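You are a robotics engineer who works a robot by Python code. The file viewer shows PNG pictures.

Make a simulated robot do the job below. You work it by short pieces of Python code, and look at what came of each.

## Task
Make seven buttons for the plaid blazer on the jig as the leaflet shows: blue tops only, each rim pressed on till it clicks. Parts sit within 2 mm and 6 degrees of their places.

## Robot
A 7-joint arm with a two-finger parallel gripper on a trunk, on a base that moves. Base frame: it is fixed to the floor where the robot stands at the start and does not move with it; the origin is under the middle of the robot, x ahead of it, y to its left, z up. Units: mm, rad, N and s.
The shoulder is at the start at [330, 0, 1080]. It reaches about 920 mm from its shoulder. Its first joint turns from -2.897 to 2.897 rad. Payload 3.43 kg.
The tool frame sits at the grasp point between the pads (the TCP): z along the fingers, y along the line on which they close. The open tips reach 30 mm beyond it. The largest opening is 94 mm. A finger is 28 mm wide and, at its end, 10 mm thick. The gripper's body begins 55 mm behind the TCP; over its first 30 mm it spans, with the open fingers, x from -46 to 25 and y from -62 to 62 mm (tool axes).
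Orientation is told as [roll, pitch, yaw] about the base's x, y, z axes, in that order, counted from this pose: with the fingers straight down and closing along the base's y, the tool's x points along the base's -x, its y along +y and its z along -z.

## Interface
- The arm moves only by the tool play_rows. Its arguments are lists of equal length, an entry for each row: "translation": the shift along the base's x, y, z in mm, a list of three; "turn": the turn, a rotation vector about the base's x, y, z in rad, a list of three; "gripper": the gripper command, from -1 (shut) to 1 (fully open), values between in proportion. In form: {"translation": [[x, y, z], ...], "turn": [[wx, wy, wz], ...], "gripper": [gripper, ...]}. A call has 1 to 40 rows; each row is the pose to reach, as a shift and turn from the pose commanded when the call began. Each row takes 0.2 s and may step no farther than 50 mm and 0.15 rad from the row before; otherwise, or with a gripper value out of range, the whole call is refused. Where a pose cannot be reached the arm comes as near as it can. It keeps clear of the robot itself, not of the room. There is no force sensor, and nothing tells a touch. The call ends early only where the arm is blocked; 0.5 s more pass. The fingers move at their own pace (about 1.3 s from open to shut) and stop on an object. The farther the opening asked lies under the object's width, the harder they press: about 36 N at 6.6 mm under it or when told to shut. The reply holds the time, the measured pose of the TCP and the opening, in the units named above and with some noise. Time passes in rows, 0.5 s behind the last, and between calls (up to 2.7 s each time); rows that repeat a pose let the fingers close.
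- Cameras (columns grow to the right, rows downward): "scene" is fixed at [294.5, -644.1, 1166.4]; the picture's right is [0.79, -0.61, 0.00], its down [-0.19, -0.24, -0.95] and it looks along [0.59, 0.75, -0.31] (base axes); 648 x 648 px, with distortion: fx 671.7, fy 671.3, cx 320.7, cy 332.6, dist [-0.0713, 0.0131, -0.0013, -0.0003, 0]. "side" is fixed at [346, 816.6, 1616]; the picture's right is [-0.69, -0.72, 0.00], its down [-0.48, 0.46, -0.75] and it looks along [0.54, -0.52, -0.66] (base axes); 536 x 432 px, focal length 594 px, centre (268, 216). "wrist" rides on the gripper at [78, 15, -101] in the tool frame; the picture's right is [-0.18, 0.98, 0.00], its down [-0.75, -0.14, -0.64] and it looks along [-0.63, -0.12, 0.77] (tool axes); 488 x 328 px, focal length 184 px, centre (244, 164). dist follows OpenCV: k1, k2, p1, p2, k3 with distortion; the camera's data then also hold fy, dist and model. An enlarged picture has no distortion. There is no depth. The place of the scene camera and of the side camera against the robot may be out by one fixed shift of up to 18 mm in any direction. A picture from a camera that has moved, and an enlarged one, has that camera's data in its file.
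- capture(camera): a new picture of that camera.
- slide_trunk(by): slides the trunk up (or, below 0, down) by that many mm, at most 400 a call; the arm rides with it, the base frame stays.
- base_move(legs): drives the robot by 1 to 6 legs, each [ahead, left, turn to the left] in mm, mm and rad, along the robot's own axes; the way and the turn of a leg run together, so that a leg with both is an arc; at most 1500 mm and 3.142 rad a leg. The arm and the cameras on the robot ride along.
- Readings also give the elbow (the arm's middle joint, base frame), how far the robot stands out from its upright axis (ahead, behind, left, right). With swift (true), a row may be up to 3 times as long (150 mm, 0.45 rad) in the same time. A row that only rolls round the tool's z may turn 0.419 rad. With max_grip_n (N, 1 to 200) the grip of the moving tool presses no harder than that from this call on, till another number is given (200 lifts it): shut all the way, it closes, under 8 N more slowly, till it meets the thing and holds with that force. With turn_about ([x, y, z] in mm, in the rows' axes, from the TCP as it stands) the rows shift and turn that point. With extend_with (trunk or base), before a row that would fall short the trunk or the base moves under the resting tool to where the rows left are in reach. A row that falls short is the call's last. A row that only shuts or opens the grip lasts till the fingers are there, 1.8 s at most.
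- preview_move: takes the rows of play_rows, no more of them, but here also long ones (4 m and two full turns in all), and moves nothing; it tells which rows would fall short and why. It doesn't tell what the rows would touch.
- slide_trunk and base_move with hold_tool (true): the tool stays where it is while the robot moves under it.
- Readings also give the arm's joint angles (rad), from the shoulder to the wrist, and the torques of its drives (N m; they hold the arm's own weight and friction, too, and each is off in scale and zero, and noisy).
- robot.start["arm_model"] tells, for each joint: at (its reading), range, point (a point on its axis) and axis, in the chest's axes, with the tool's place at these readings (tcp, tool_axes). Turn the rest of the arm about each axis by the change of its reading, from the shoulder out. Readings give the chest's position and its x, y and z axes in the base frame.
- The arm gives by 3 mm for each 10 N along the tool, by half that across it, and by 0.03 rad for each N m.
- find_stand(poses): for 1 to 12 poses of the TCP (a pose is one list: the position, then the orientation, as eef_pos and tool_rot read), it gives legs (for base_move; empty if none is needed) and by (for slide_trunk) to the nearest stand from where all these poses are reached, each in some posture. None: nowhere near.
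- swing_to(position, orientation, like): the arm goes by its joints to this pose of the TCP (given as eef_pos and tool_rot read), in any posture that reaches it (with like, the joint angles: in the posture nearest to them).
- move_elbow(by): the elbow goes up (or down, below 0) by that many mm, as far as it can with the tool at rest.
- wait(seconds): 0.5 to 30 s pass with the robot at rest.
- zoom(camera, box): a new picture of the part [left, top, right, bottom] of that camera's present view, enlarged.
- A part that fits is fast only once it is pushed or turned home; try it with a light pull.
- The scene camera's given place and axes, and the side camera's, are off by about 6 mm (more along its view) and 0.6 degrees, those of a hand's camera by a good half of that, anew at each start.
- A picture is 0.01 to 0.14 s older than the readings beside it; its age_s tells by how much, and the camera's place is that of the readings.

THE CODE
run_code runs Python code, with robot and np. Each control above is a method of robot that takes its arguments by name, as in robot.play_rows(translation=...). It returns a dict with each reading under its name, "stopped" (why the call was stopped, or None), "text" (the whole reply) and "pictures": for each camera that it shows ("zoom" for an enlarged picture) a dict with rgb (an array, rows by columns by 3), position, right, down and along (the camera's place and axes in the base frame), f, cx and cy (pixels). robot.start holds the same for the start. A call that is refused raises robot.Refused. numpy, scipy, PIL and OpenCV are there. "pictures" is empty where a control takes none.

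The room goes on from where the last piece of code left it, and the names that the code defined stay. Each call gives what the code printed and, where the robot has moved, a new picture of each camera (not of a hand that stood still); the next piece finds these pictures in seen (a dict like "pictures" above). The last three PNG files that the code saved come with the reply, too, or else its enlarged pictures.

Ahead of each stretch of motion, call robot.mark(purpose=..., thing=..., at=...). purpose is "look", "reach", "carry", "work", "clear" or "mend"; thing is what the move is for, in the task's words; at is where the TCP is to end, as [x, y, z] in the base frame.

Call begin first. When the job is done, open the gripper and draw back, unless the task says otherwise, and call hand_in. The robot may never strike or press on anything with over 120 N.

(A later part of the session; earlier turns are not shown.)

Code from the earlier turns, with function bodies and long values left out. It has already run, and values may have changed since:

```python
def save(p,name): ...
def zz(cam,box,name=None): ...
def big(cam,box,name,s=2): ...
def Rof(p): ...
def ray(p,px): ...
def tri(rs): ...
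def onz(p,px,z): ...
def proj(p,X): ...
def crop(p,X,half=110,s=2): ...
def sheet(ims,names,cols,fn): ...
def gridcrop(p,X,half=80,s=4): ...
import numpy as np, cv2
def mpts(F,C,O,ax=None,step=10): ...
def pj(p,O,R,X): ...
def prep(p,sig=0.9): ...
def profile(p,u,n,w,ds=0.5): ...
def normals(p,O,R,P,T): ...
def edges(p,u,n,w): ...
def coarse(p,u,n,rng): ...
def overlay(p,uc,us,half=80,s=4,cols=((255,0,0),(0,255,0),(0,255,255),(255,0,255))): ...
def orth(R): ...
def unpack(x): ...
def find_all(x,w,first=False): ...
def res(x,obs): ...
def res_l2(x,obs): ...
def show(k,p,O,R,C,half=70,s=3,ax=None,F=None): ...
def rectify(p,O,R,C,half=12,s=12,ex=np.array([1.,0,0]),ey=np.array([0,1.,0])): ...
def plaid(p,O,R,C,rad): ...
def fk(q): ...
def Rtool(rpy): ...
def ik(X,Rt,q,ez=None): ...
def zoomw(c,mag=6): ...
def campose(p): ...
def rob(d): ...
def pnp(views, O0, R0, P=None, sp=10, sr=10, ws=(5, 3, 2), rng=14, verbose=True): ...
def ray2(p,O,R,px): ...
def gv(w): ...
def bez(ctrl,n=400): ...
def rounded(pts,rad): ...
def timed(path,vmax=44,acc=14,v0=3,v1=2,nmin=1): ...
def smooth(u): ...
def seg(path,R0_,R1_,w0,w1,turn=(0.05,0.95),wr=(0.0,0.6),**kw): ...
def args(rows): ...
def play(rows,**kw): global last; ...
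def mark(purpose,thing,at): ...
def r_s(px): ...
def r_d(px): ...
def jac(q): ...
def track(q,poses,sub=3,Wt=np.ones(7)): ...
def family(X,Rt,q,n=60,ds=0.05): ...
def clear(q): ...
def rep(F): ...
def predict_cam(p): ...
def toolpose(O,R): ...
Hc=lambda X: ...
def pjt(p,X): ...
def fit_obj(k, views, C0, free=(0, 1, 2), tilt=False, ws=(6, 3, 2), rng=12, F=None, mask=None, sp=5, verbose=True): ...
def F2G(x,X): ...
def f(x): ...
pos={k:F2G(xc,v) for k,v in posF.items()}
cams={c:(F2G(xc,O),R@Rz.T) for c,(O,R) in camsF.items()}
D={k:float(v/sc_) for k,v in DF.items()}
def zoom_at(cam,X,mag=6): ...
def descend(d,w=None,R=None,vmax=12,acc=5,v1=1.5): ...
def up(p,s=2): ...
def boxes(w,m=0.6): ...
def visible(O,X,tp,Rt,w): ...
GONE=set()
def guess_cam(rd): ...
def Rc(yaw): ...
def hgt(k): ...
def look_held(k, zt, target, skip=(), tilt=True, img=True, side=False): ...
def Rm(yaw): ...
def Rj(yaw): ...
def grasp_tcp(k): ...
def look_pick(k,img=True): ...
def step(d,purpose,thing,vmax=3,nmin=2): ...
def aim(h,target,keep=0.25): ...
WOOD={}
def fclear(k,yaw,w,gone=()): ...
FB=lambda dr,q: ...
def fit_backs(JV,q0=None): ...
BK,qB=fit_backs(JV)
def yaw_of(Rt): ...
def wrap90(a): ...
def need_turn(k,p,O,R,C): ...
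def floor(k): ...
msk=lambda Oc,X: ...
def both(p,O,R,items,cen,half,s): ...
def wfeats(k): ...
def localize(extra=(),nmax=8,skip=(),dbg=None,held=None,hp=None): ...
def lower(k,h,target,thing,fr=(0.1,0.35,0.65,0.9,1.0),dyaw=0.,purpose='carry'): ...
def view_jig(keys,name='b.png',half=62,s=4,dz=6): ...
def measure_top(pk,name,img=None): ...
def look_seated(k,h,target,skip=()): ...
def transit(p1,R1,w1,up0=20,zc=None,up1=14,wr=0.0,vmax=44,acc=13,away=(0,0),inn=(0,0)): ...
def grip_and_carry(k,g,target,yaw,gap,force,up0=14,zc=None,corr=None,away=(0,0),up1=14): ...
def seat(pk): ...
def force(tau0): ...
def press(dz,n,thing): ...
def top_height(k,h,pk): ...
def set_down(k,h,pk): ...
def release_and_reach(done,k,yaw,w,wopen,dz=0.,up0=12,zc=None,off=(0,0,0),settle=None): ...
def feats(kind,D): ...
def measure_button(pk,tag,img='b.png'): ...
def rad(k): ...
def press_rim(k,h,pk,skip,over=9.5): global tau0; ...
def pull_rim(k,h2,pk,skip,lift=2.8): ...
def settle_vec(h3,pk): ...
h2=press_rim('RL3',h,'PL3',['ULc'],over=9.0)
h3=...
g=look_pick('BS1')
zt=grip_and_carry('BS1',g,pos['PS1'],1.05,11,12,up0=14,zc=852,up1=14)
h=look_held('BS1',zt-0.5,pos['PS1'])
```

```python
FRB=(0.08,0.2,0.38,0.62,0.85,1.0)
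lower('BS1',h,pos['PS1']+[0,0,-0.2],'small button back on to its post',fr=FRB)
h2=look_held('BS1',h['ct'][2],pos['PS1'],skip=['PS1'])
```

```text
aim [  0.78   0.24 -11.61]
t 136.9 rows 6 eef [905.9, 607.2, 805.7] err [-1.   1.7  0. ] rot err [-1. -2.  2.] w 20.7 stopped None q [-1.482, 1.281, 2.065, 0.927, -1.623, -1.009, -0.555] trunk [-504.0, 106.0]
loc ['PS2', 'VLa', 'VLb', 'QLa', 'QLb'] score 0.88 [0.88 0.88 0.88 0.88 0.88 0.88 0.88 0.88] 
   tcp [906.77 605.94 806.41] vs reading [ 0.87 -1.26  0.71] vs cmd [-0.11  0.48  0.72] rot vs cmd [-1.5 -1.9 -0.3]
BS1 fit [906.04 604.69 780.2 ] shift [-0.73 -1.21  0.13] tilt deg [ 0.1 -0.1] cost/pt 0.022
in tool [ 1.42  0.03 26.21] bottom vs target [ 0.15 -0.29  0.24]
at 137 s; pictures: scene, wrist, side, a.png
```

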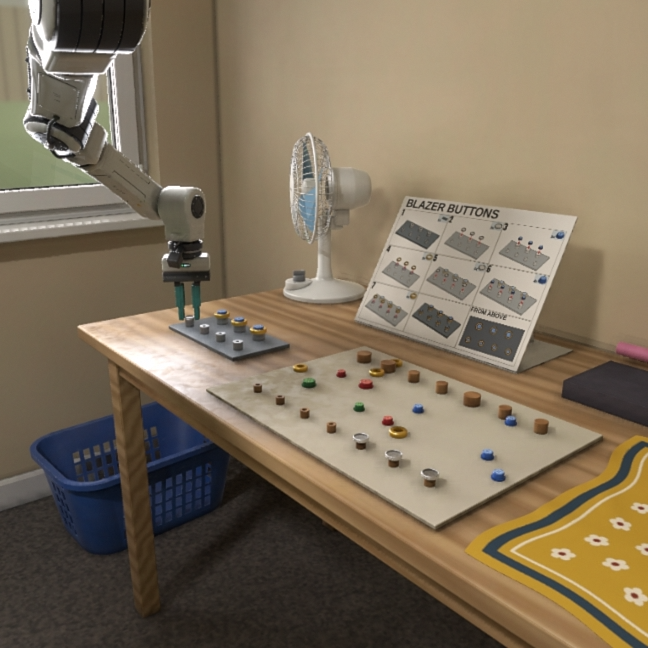

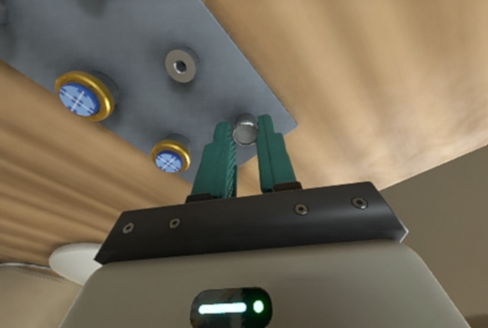

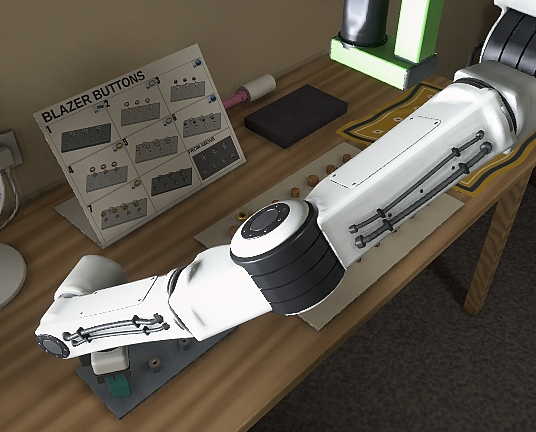

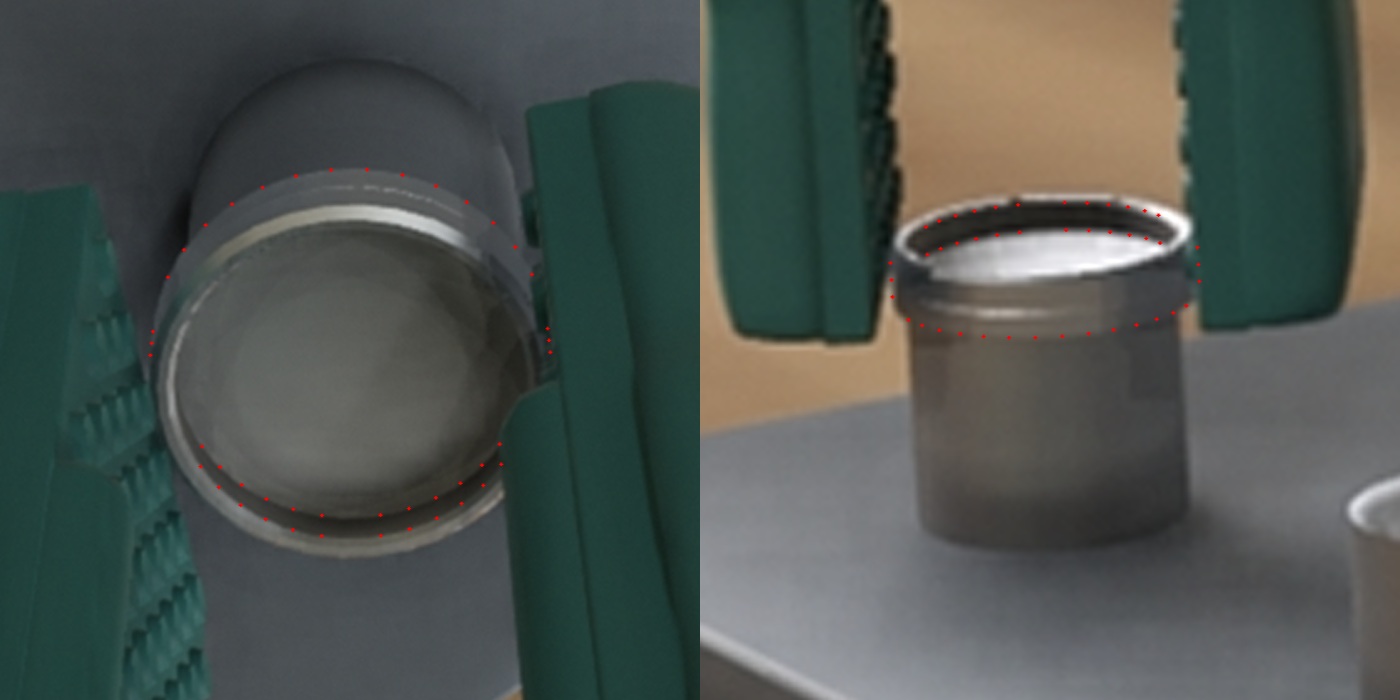

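```python
GONE.add('PS1'); BIASm=np.array([-0.5,0.6,0.5])
def measure_back(pk,tag):
    C0=pos[pk]+[0,0,D['B_h']]; b,_=fit_backs({pk:{c:zoom_at(c,C0) for c in cams}},qB); BK.update(b); pos['BS'+tag]=b[pk]
release_and_reach('BS1','BS2',0.9,34,34,dz=-0.2,up0=12,zc=850)
g=look_pick('BS2',img=False)
measure_back('PS1','a')
assert 2.8<30-g['ct'][2]<6 and abs(g['ct'][1])<1.6 and abs(g['ct'][0])<3
zt=grip_and_carry('BS2',g,pos['PS2'],1.05,11,12,up0=14,zc=852,up1=14)
h=look_held('BS2',zt-0.3,pos['PS2'])
```

```text
t 142.3 rows 22 eef [833.1, -29.6, 799.0] err [-2.2  0.5  0.1] rot err [ 0. -1.  2.] w 33.7 stopped None q [-0.665, 0.894, 1.997, 1.894, -0.796, -1.463, -2.327] trunk [-504.0, 106.0]
elbow [823.4, 299.6, 1067.0] 143
loc ['BS3', 'BS2', 'BS4', 'TS2', 'TS4'] score 0.66 [0.66 0.21 0.67 0.63 0.65 0.48 0.43 0.67] 
   tcp [834.04 -29.71 798.27] vs reading [ 0.94 -0.11 -0.73] vs cmd [-1.31  0.36 -0.62] rot vs cmd [ 1.5 -0.4  2.1]
part in tool [-0.67 -0.48 24.48] tips under top 5.52
PS1 [0.37 0.02]
[ 0.04  0.08  0.07 -0.2   0.21] 0.02867524605964173
t 148.1 rows 21 eef [906.4, 541.1, 816.8] err [-0.1  1.1  1.4] rot err [-1.  1.  1.] w 20.6 stopped None q [-1.52, 1.335, 2.112, 1.211, -1.522, -0.99, -0.822] trunk [-504.0, 106.0]
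elbow [634.1, 505.4, 1203.2] 65
loc ['PS3', 'PS2', 'VLb', 'QLb', 'VLc', 'QLc'] score 0.8 [0.8 0.8 0.8 0.8 0.8 0.8 0.8 0.8] 
   tcp [907.17 540.48 816.3 ] vs reading [ 0.77 -0.62 -0.5 ] vs cmd [0.65 0.48 0.85] rot vs cmd [-0.2  1.  -0.4]
BS2 fit [906.68 540.04 793.18] shift [-0.41 -0.44  1.06] tilt deg [ 0.3 -0.5] cost/pt 0.047
in tool [ 0.59  0.14 23.12] bottom vs target [-0.39 -1.01 13.22]
at 148 s; pictures: scene, wrist, side, b.png, a.png
```

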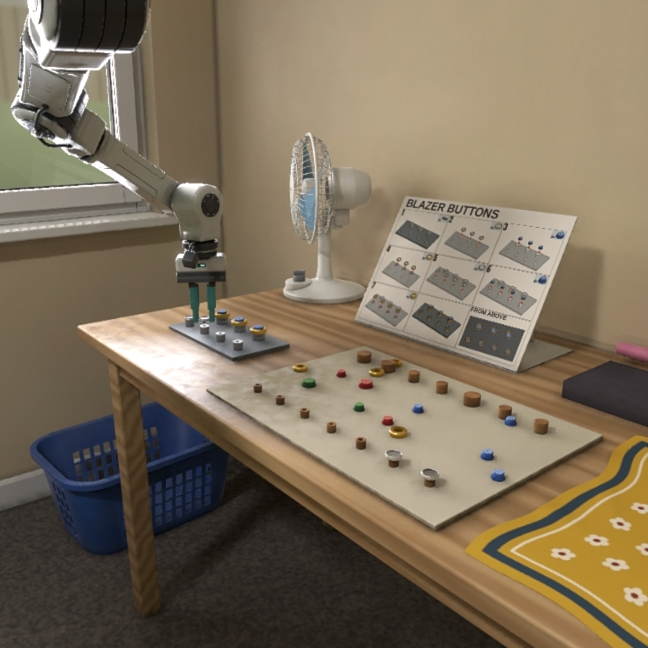

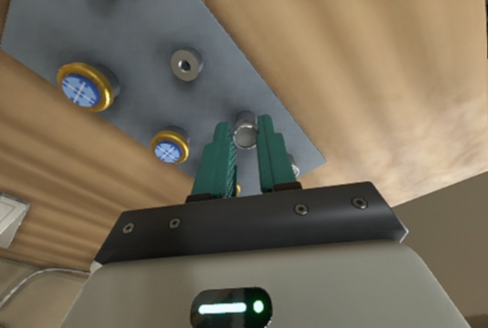

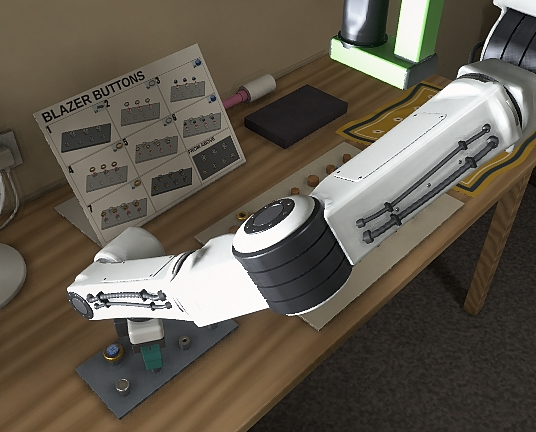

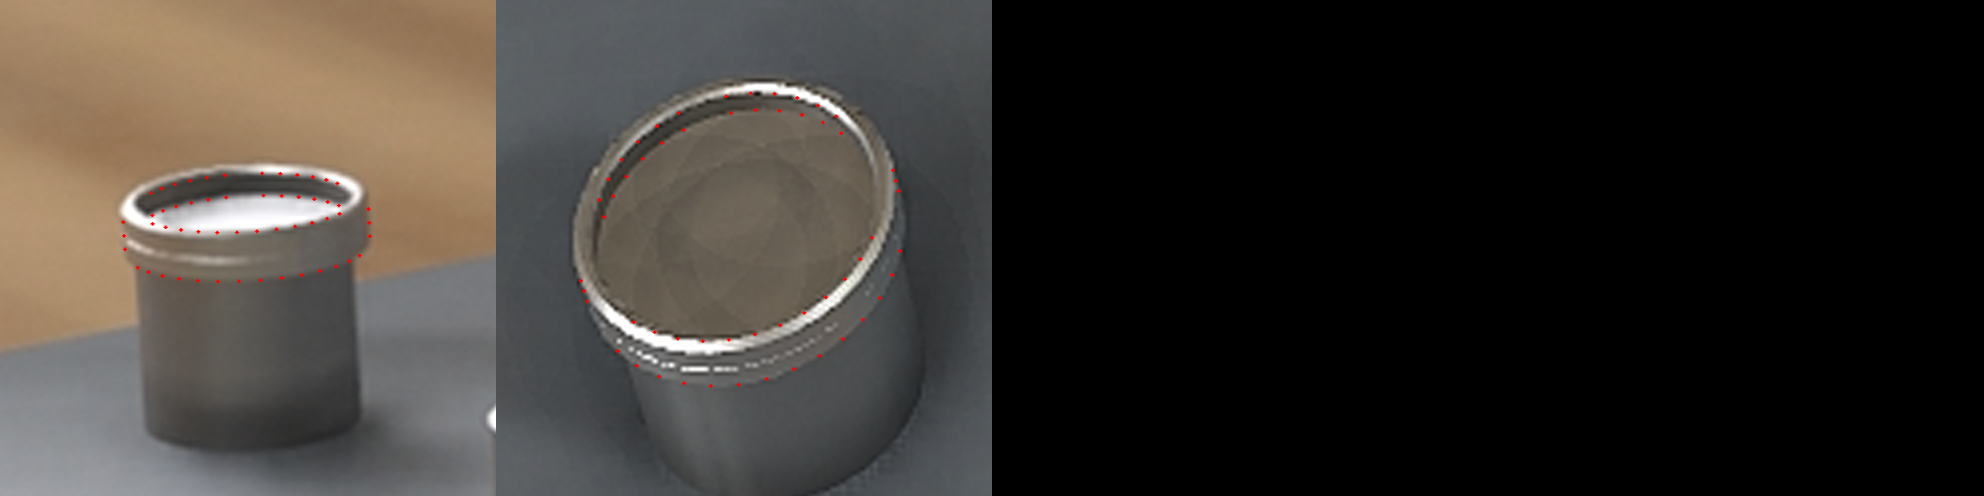

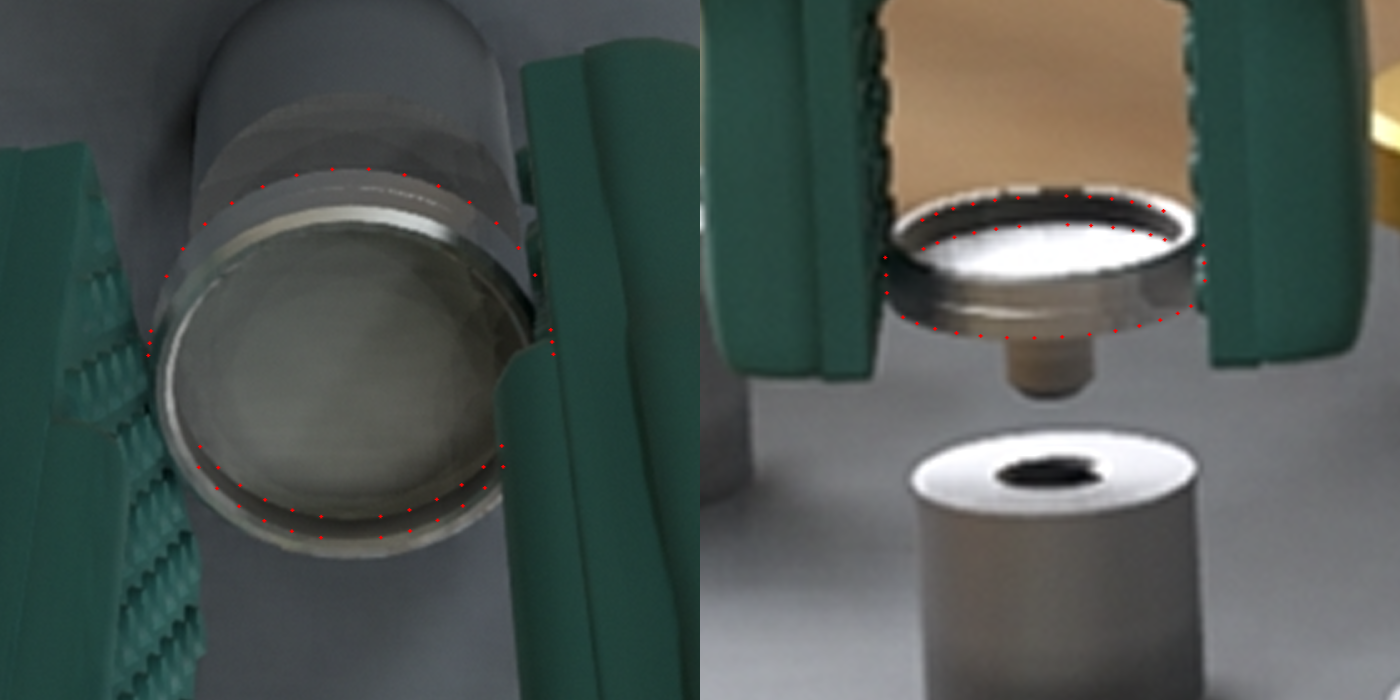

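```python
lower('BS2',h,pos['PS2']+[0,0,-0.2],'small button back on to its post',fr=(0.12,0.3,0.5,0.7,0.87,1.0))
h2=look_held('BS2',h['ct'][2],pos['PS2'],skip=['PS2'])
```

```text
aim [  0.81   0.96 -13.23]
t 149.5 rows 6 eef [908.2, 542.8, 803.4] err [0.9 1.8 1.2] rot err [-1.  1.  1.] w 20.6 stopped None q [-1.511, 1.309, 2.112, 1.176, -1.515, -0.981, -0.806] trunk [-504.0, 106.0]
loc ['PS3', 'VLb', 'QLb', 'VLc', 'QLc'] score 0.83 [0.83 0.68 0.83 0.83 0.83 0.83 0.83 0.83] 
   tcp [907.42 541.01 804.27] vs reading [-0.78 -1.79  0.87] vs cmd [0.1  0.05 2.05] rot vs cmd [-0.6  0.4 -0.1]
BS2 fit [907.35 540.98 780.21] shift [-0.02 -0.02 -0.94] tilt deg [ 0.3 -0.5] cost/pt 0.023
in tool [2.000e-02 1.000e-02 2.406e+01] bottom vs target [ 0.28 -0.07  0.25]
at 150 s; pictures: scene, wrist, side, a.png
```

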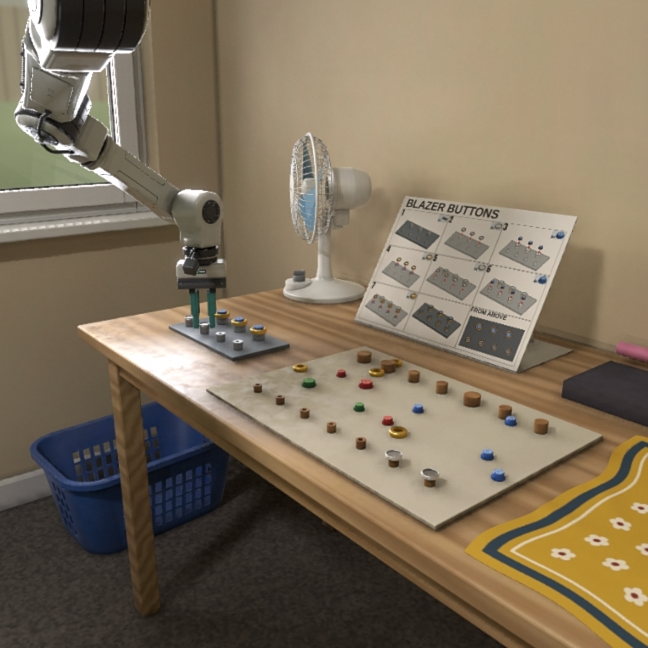

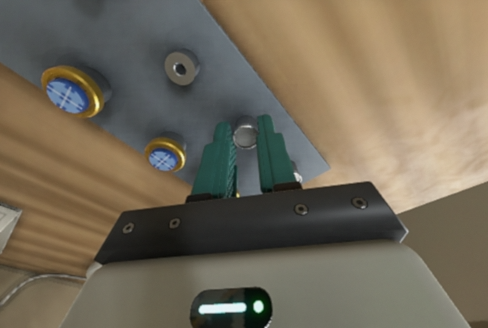

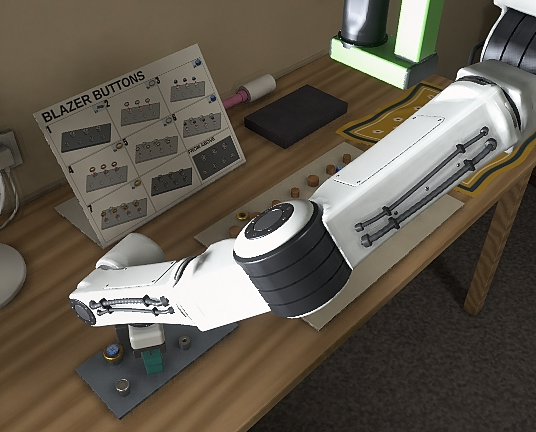

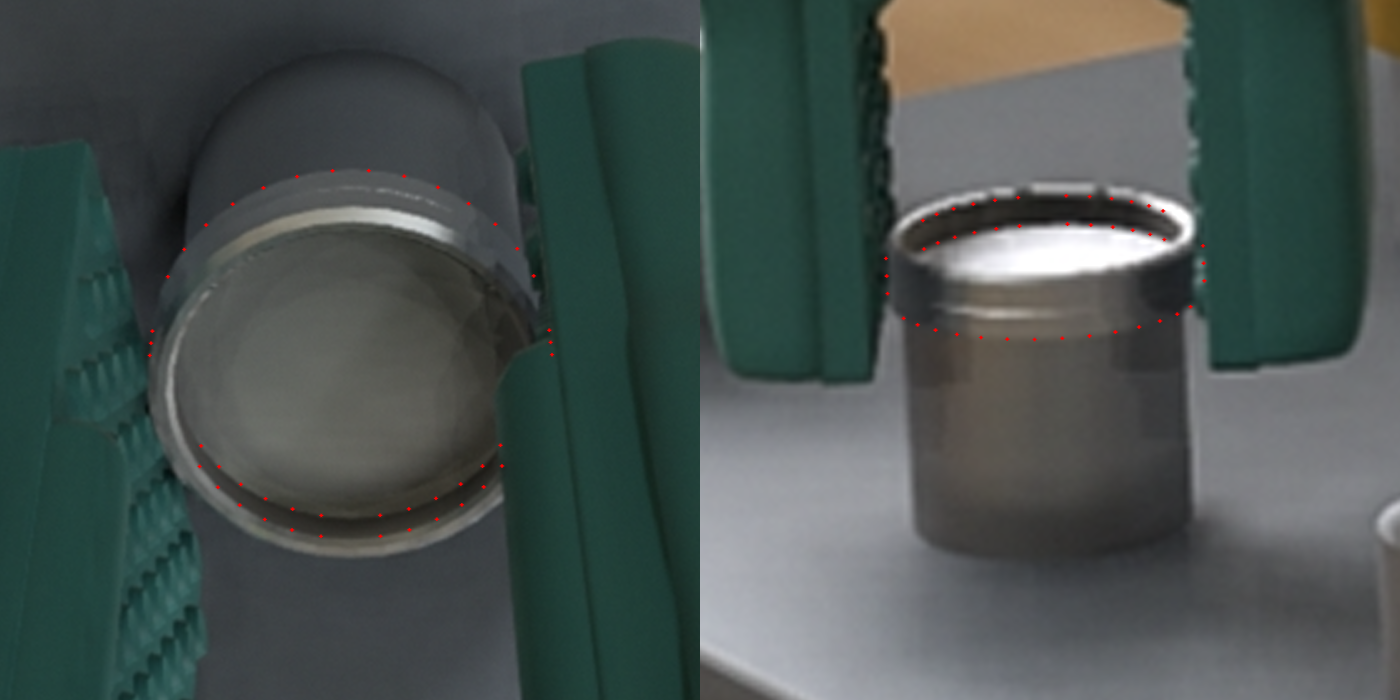

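```python
_transit=transit
def transit(*a,**k):
    rows=_transit(*a,**k); p,R,w=rows[-1]; q=rows[-2][0]
    return rows[:-1]+[(p+(q-p)*0.2,R,w),(p,R,w)]
GONE.add('PS2'); BIASm=np.array([-0.7,0.6,0.3])
release_and_reach('BS2','BS3',0.85,34,34,dz=0.0,up0=14,zc=850)
g=look_pick('BS3',img=False)
measure_back('PS2','b')
assert 2.8<30-g['ct'][2]<6 and abs(g['ct'][1])<1.6 and abs(g['ct'][0])<3
zt=grip_and_carry('BS3',g,pos['PS3'],1.05,10.5,12,up0=14,zc=852,up1=14)
h=look_held('BS3',zt-0.3,pos['PS3'])
```

```text
t 154.8 rows 23 eef [835.9, -90.7, 799.2] err [-0.8  1.3 -0.1] rot err [-1. -4.  1.] w 33.8 stopped None q [-0.435, 0.876, 1.887, 1.784, -0.82, -1.47, -2.358] trunk [-504.0, 106.0]
elbow [849.6, 236.4, 1065.4] 153
loc ['TS3', 'BS4', 'BS3', 'TS2'] score 0.74 [0.74 0.28 0.74 0.59 0.74 0.64 0.74 0.74] 
   tcp [835.59 -91.27 798.77] vs reading [-0.31 -0.57 -0.43] vs cmd [-1.1   0.77 -0.51] rot vs cmd [-0.8 -3.9  3.7]
part in tool [-0.11 -0.31 24.99] tips under top 5.01
PS2 [0.37 0.12]
[ 0.04  0.09  0.07 -0.2   0.21] 0.030809593360027848
t 160.6 rows 22 eef [909.2, 477.3, 816.3] err [1.2 0.9 0.8] rot err [-1. -2. -1.] w 20.7 stopped None q [-1.506, 1.358, 2.147, 1.408, -1.424, -0.977, -1.059] trunk [-504.0, 106.0]
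elbow [635.9, 505.3, 1209.4] 62
loc ['PS4', 'PS3', 'VLc', 'QLc'] score 0.83 [0.83 0.83 0.83 0.83 0.83 0.83 0.83 0.83] 
   tcp [908.43 476.35 816.19] vs reading [-0.77 -0.95 -0.11] vs cmd [ 0.41 -0.08  0.73] rot vs cmd [-1.2 -1.9 -0.6]
BS3 fit [908.12 475.86 791.66] shift [-0.31 -0.45  0.16] tilt deg [ 0.8 -0.4] cost/pt 0.017
in tool [ 0.55  0.04 24.53] bottom vs target [-0.22 -1.13 11.7 ]
at 161 s; pictures: scene, wrist, side, b.png, a.png
```

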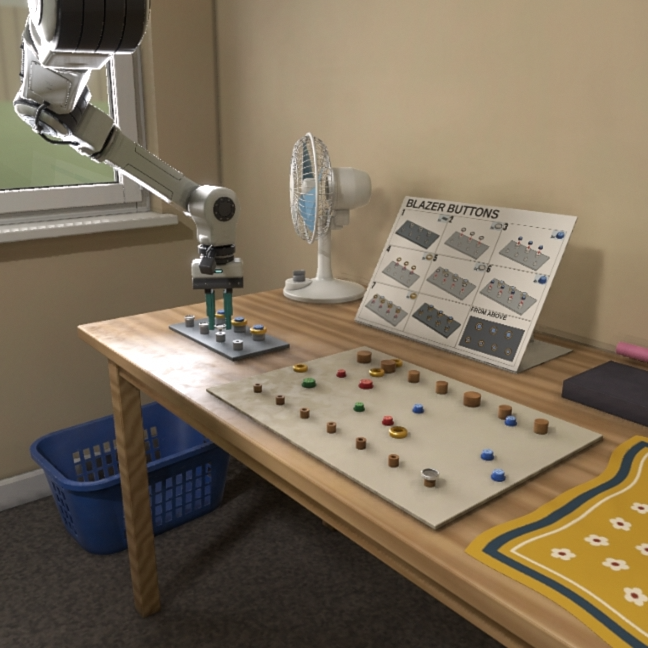

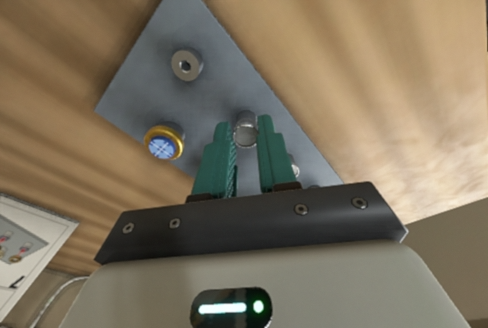

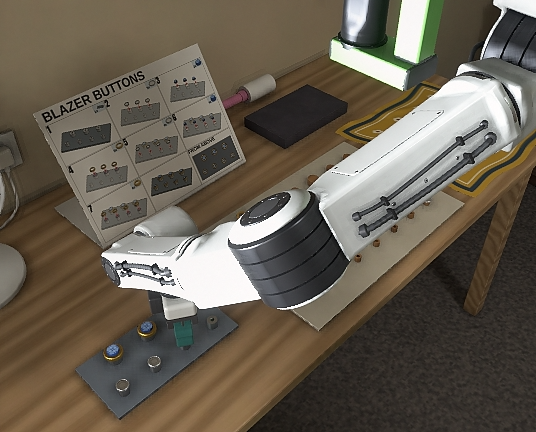

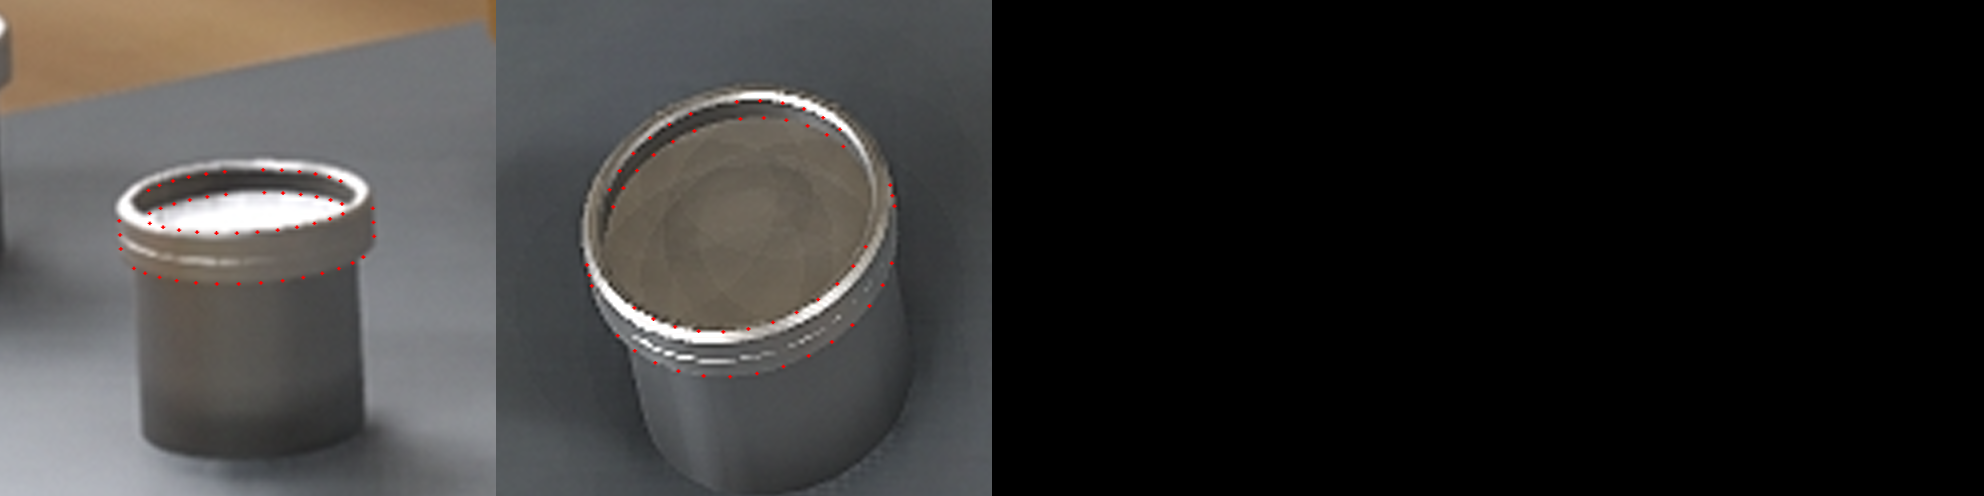

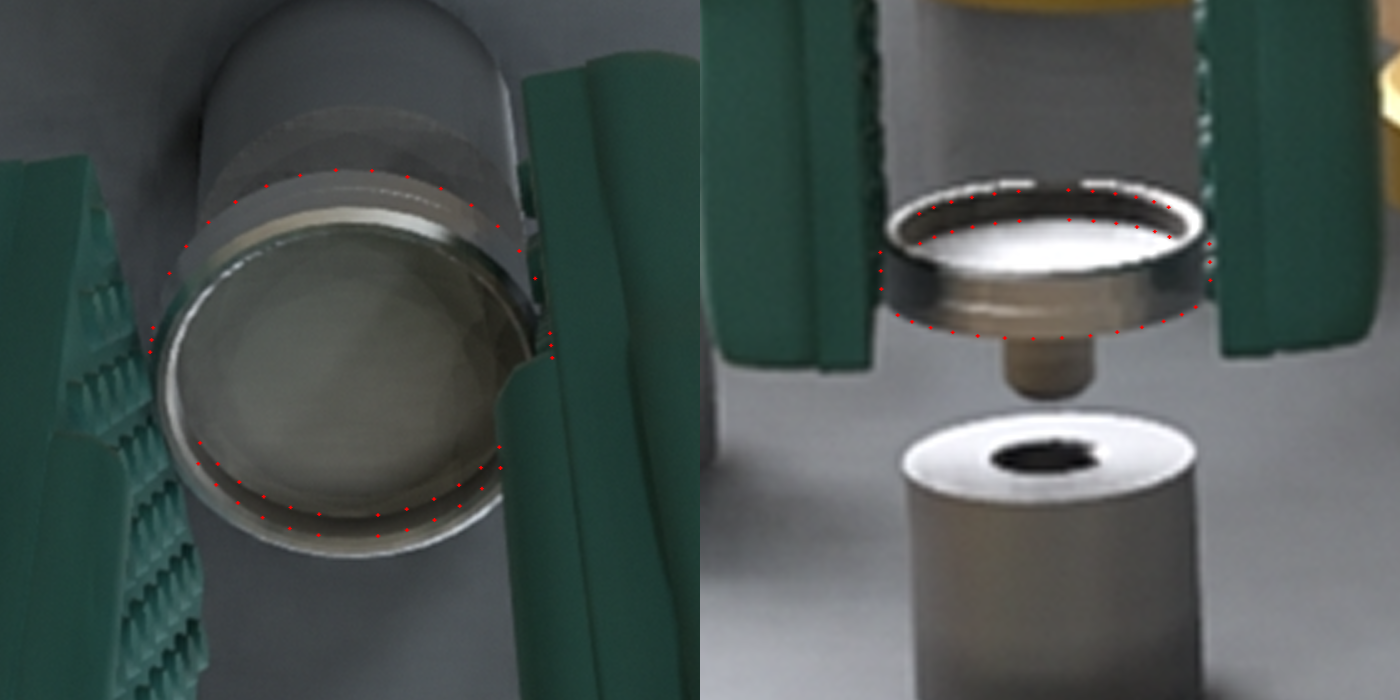

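```python
SS=np.array([0.1,0.45,0.7])
lower('BS3',h,pos['PS3']+[0,0,0.0],'small button back on to its post',fr=(0.12,0.3,0.5,0.7,0.87,1.0))
h2=look_held('BS3',h['ct'][2],pos['PS3'],skip=['PS3'])
```

```text
aim [  0.45   0.73 -11.67]
t 162.1 rows 6 eef [909.0, 478.0, 805.4] err [0.5 0.8 1.6] rot err [-1. -2. -1.] w 20.7 stopped None q [-1.499, 1.335, 2.15, 1.377, -1.417, -0.969, -1.045] trunk [-504.0, 106.0]
loc ['PS4', 'VLc', 'QLc'] score 0.87 [0.87 0.87 0.87 0.87 0.87 0.87 0.87 0.87] 
   tcp [908.75 477.39 804.91] vs reading [-0.25 -0.61 -0.49] vs cmd [0.28 0.22 1.12] rot vs cmd [-1.5 -2.5  0. ]
BS3 fit [908.53 476.98 780.22] shift [-0.23 -0.37 -0.16] tilt deg [ 0.8 -0.5] cost/pt 0.021
in tool [4.400e-01 2.000e-02 2.469e+01] bottom vs target [ 0.2  -0.01  0.25]
at 162 s; pictures: scene, wrist, side, a.png
```

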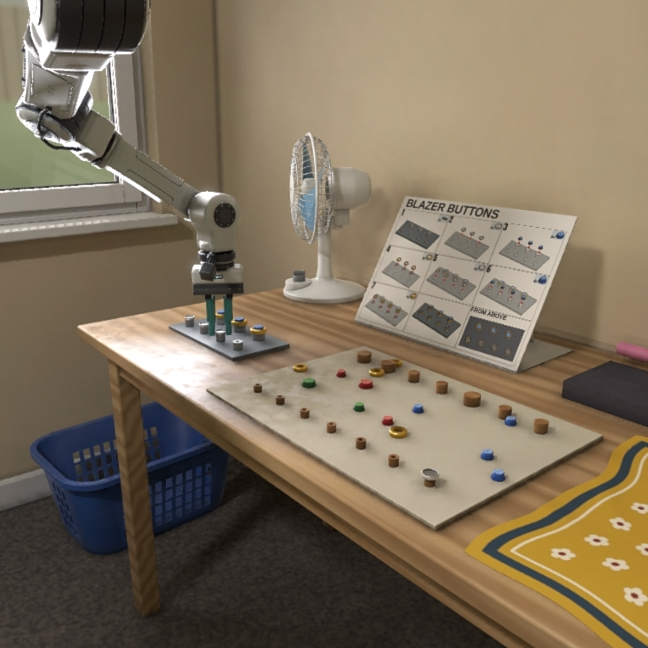

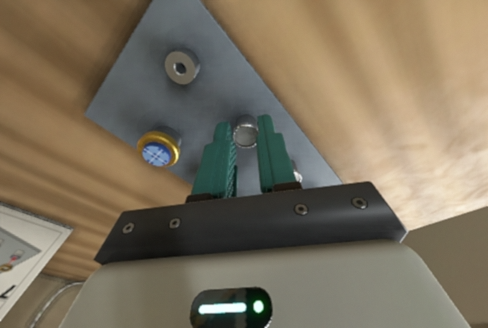

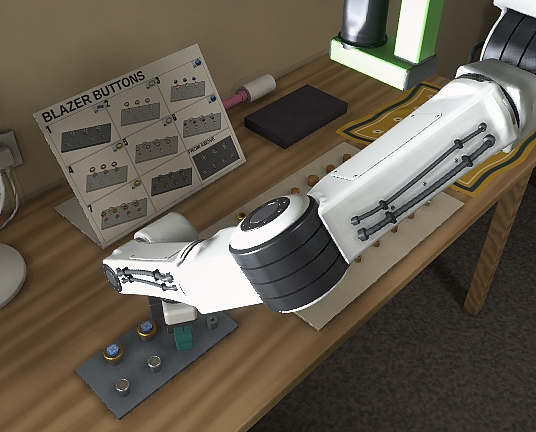

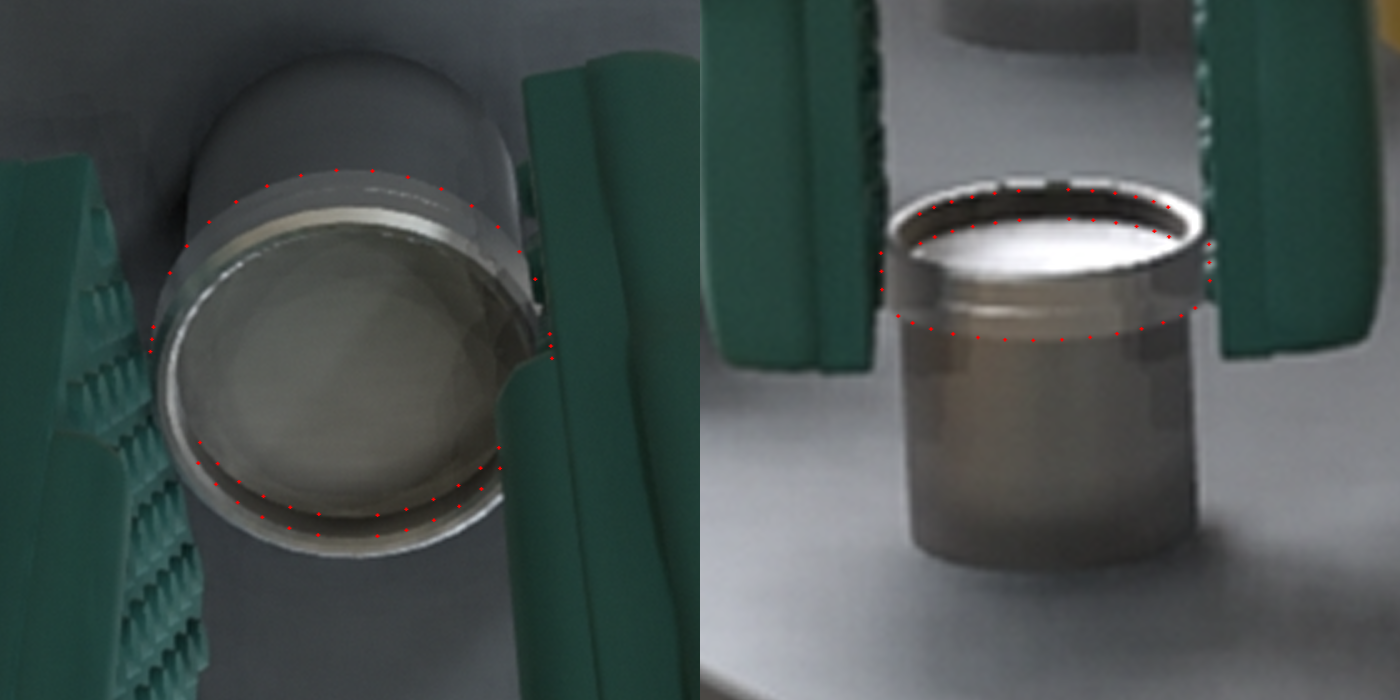

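```python
GONE.add('PS3')
release_and_reach('BS3','BS4',0.6,34,34,dz=0.3,up0=14,zc=850)
g=look_pick('BS4',img=False)
measure_back('PS3','c')
assert 2.8<30-g['ct'][2]<6 and abs(g['ct'][1])<1.6 and abs(g['ct'][0])<3
zt=grip_and_carry('BS4',g,pos['PS4'],0.55,10.5,12,up0=14,zc=852,up1=14)
h=look_held('BS4',zt-0.3,pos['PS4'])
```

```text
t 167.3 rows 23 eef [836.8, -154.0, 801.2] err [-1.  -0.1  1.6] rot err [ 0. -4.  5.] w 33.9 stopped None q [-0.19, 0.901, 1.789, 1.634, -0.878, -1.438, -2.171] trunk [-504.0, 106.0]
elbow [870.2, 171.3, 1072.3] 159
loc ['TS3', 'BS4'] score 0.88 [0.88 0.27 0.88 0.88 0.88 0.67 0.88 0.88] 
   tcp [ 837.03 -154.09  799.95] vs reading [ 0.23 -0.09 -1.25] vs cmd [-0.81 -0.15  0.36] rot vs cmd [ 0.4 -4.   4.9]
part in tool [-0.44  0.63 26.16] tips under top 3.84
PS3 [0.31 0.18]
[ 0.06  0.09  0.05 -0.22  0.21] 0.029676960674208042
t 173.4 rows 22 eef [909.0, 413.5, 816.1] err [ 0.1  1.1 -0.5] rot err [ 1. -0. -3.] w 20.9 stopped None q [-1.443, 1.381, 2.196, 1.557, -1.347, -0.958, -0.796] trunk [-504.0, 106.0]
elbow [661.1, 506.1, 1222.2] 58
loc ['PS4', 'QLc', 'RS1', 'BSc', 'BSb', 'RS2'] score 0.87 [0.87 0.87 0.87 0.87 0.87 0.87 0.87 0.87] 
   tcp [909.06 413.13 817.86] vs reading [ 0.06 -0.37  1.76] vs cmd [0.16 0.77 1.24] rot vs cmd [ 1.1  0.6 -2.6]
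BS4 fit [909.17 413.29 791.97] shift [ 0.18  0.13 -0.03] tilt deg [ 0.5 -0.5] cost/pt 0.012
in tool [-2.200e-01  2.000e-02  2.589e+01] bottom vs target [-0.33  0.23 12.01]
at 173 s; pictures: scene, wrist, side, b.png, a.png
```

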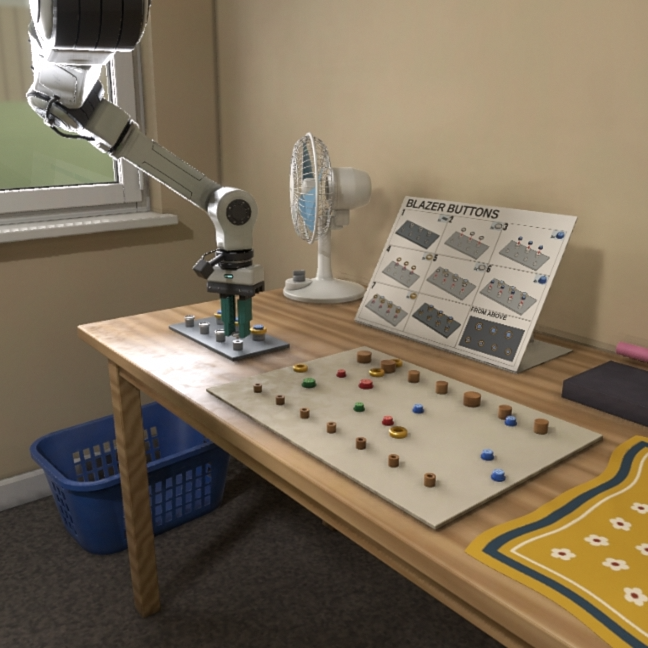

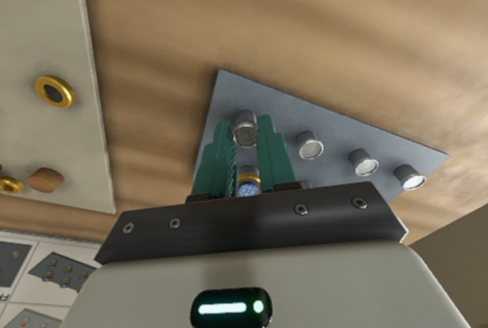

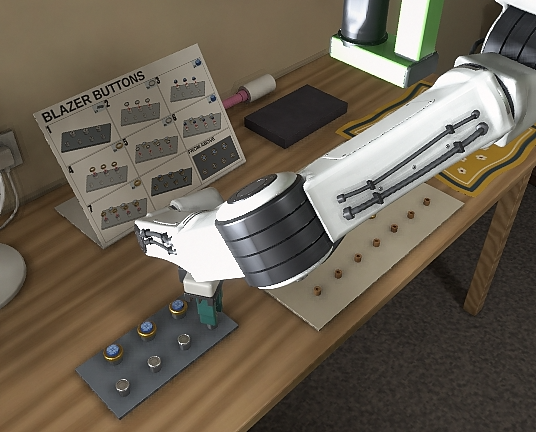

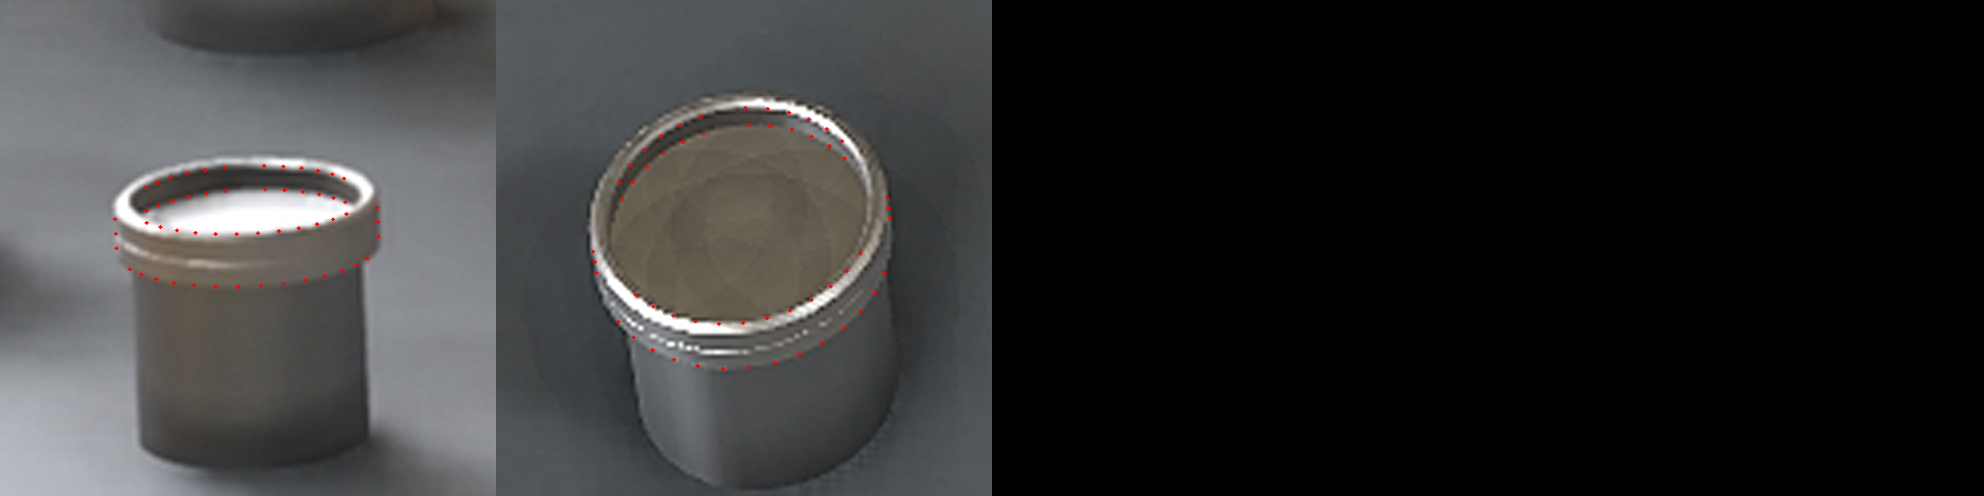

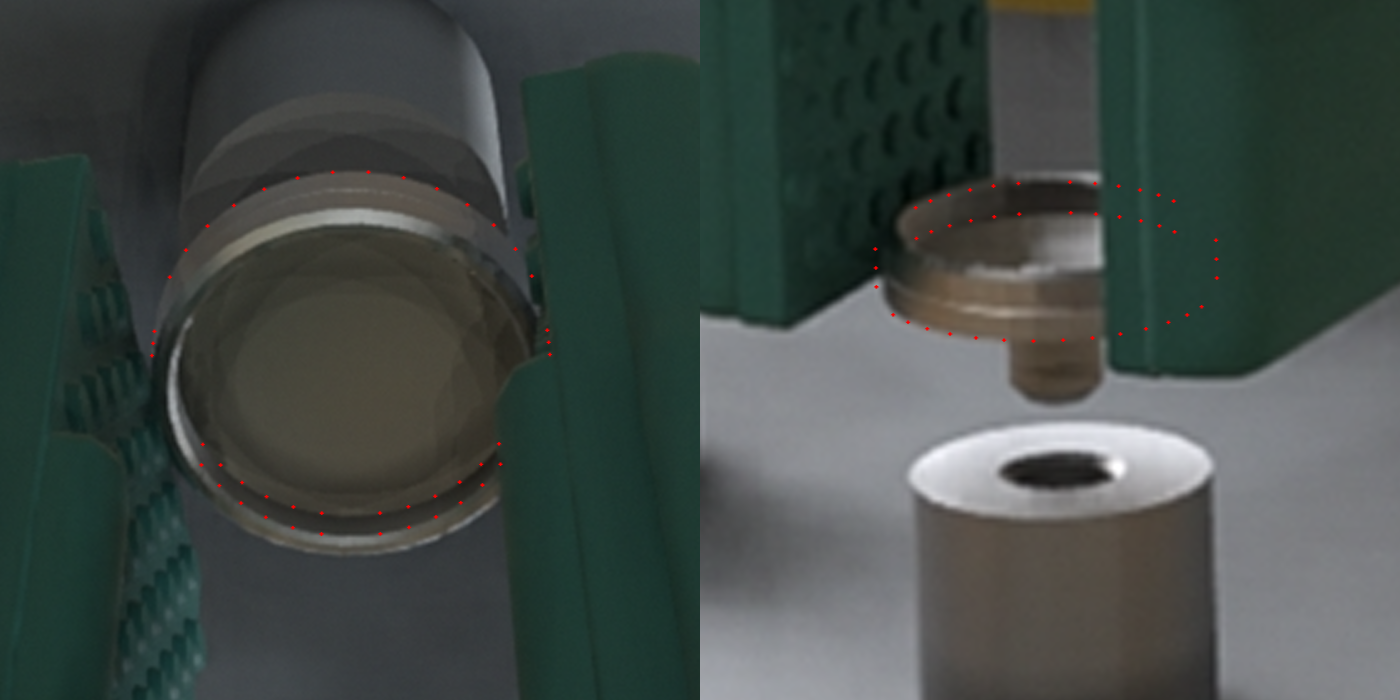

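```python
lower('BS4',h,pos['PS4']+[0,0,0.0],'small button back on to its post',fr=(0.15,0.38,0.62,0.85,1.0))
h2=look_held('BS4',h['ct'][2],pos['PS4'],skip=['PS4'])
for y in (0.8,0.9,0.95,1.0,1.05,1.1,1.2): print(y,fclear('TS4',y,26))
print(WOOD['W6'][0]-pos['TS4'])
```

```text
aim [ 3.80e-01  1.00e-02 -1.16e+01]
t 174.7 rows 5 eef [909.0, 413.0, 805.4] err [-0.3  0.6  0.4] rot err [ 2.  3. -3.] w 20.9 stopped None q [-1.435, 1.356, 2.201, 1.527, -1.337, -0.951, -0.787] trunk [-504.0, 106.0]
loc ['RS1', 'BSc', 'RS2'] score 0.9 [0.9 0.9 0.9 0.9 0.9 0.9 0.9 0.9] 
   tcp [909.68 412.68 806.01] vs reading [ 0.68 -0.32  0.61] vs cmd [0.41 0.31 0.98] rot vs cmd [ 1.7  1.6 -2.6]
BS4 fit [909.74 412.83 780.24] shift [0.15 0.11 0.13] tilt deg [ 0.2 -0.4] cost/pt 0.017
in tool [-1.900e-01  1.000e-02  2.576e+01] bottom vs target [ 0.26 -0.23  0.28]
0.8 (-0.6, 'W6')
0.9 (0.4, 'W6')
0.95 (1.0, 'W6')
1.0 (1.6, 'W6')
1.05 (1.8, 'W6')
1.1 (1.2, 'W6')
1.2 (0.0, 'W6')
[12.03456471 20.15421022  6.49932661]
at 175 s; pictures: scene, wrist, side, a.png
```

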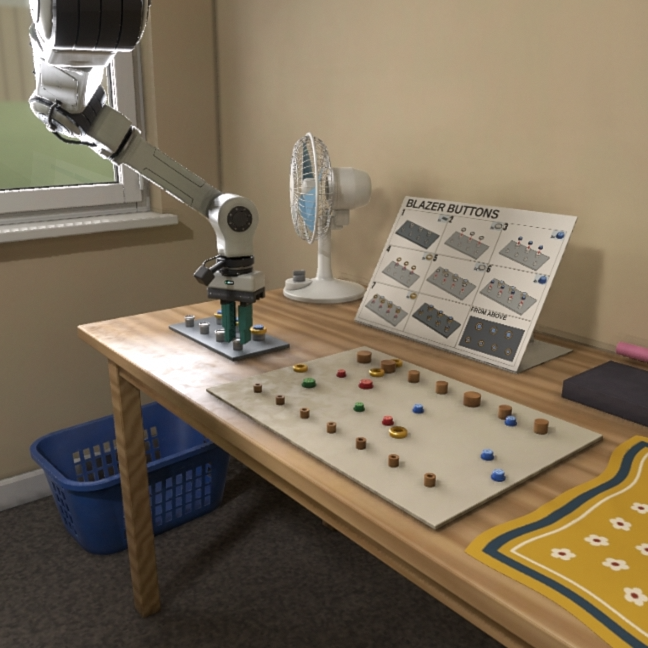

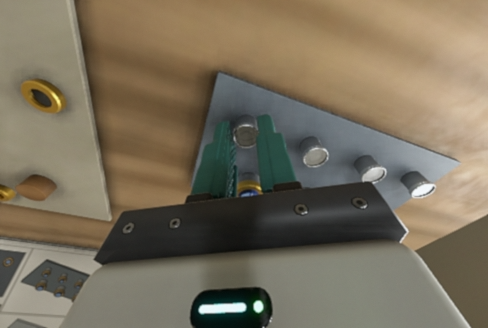

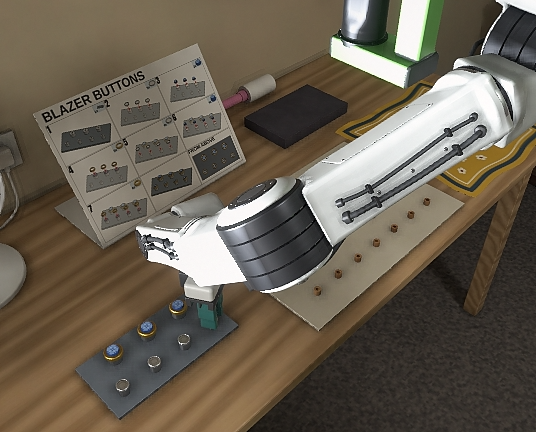

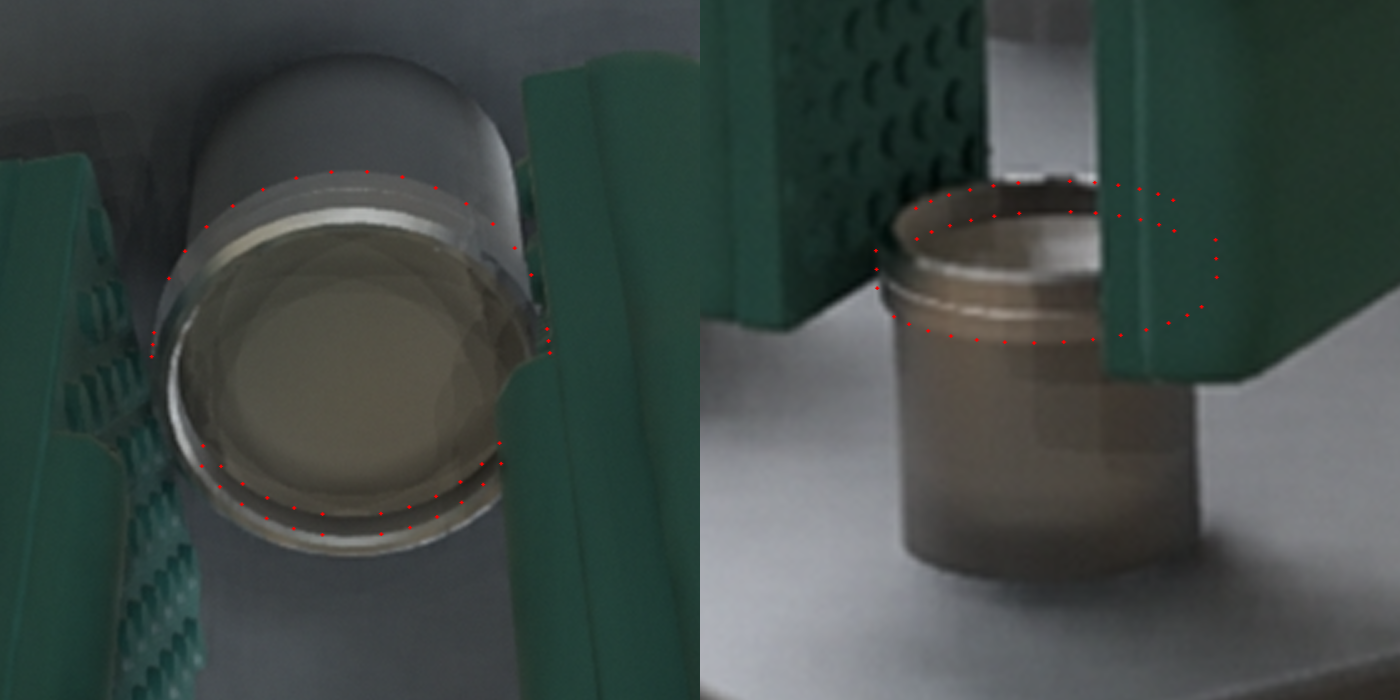

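```python
GONE.add('PS4')
release_and_reach('BS4','TS1',1.0,27,34,dz=0.2,up0=14,zc=850)
g=look_pick('TS1')
measure_back('PS4','d')
```

```text
t 179.1 rows 18 eef [980.5, 6.3, 793.0] err [0.4 0.4 0.8] rot err [-3. -0.  3.] w 27.1 stopped None q [-0.583, 1.052, 1.887, 1.511, -1.047, -1.265, -2.098] trunk [-504.0, 106.0]
elbow [868.5, 294.8, 1115.7] 136
loc ['RS4', 'TSr2', 'TS1', 'TSg', 'TS4'] score 0.59 [0.59 0.59 0.59 0.59 0.57 0.34 0.51 0.59] 
   tcp [979.76   6.17 792.79] vs reading [-0.74 -0.13 -0.21] vs cmd [-0.32  0.23  0.63] rot vs cmd [-2.4 -0.2  2.7]
part in tool [-0.18  0.57 25.32] tips under top 4.68
PS4 [ 0.41 -0.07]
[ 0.06  0.09  0.04 -0.21  0.2 ] 0.030609592805813487
at 179 s; pictures: scene, wrist, side, a.png, b.png
```

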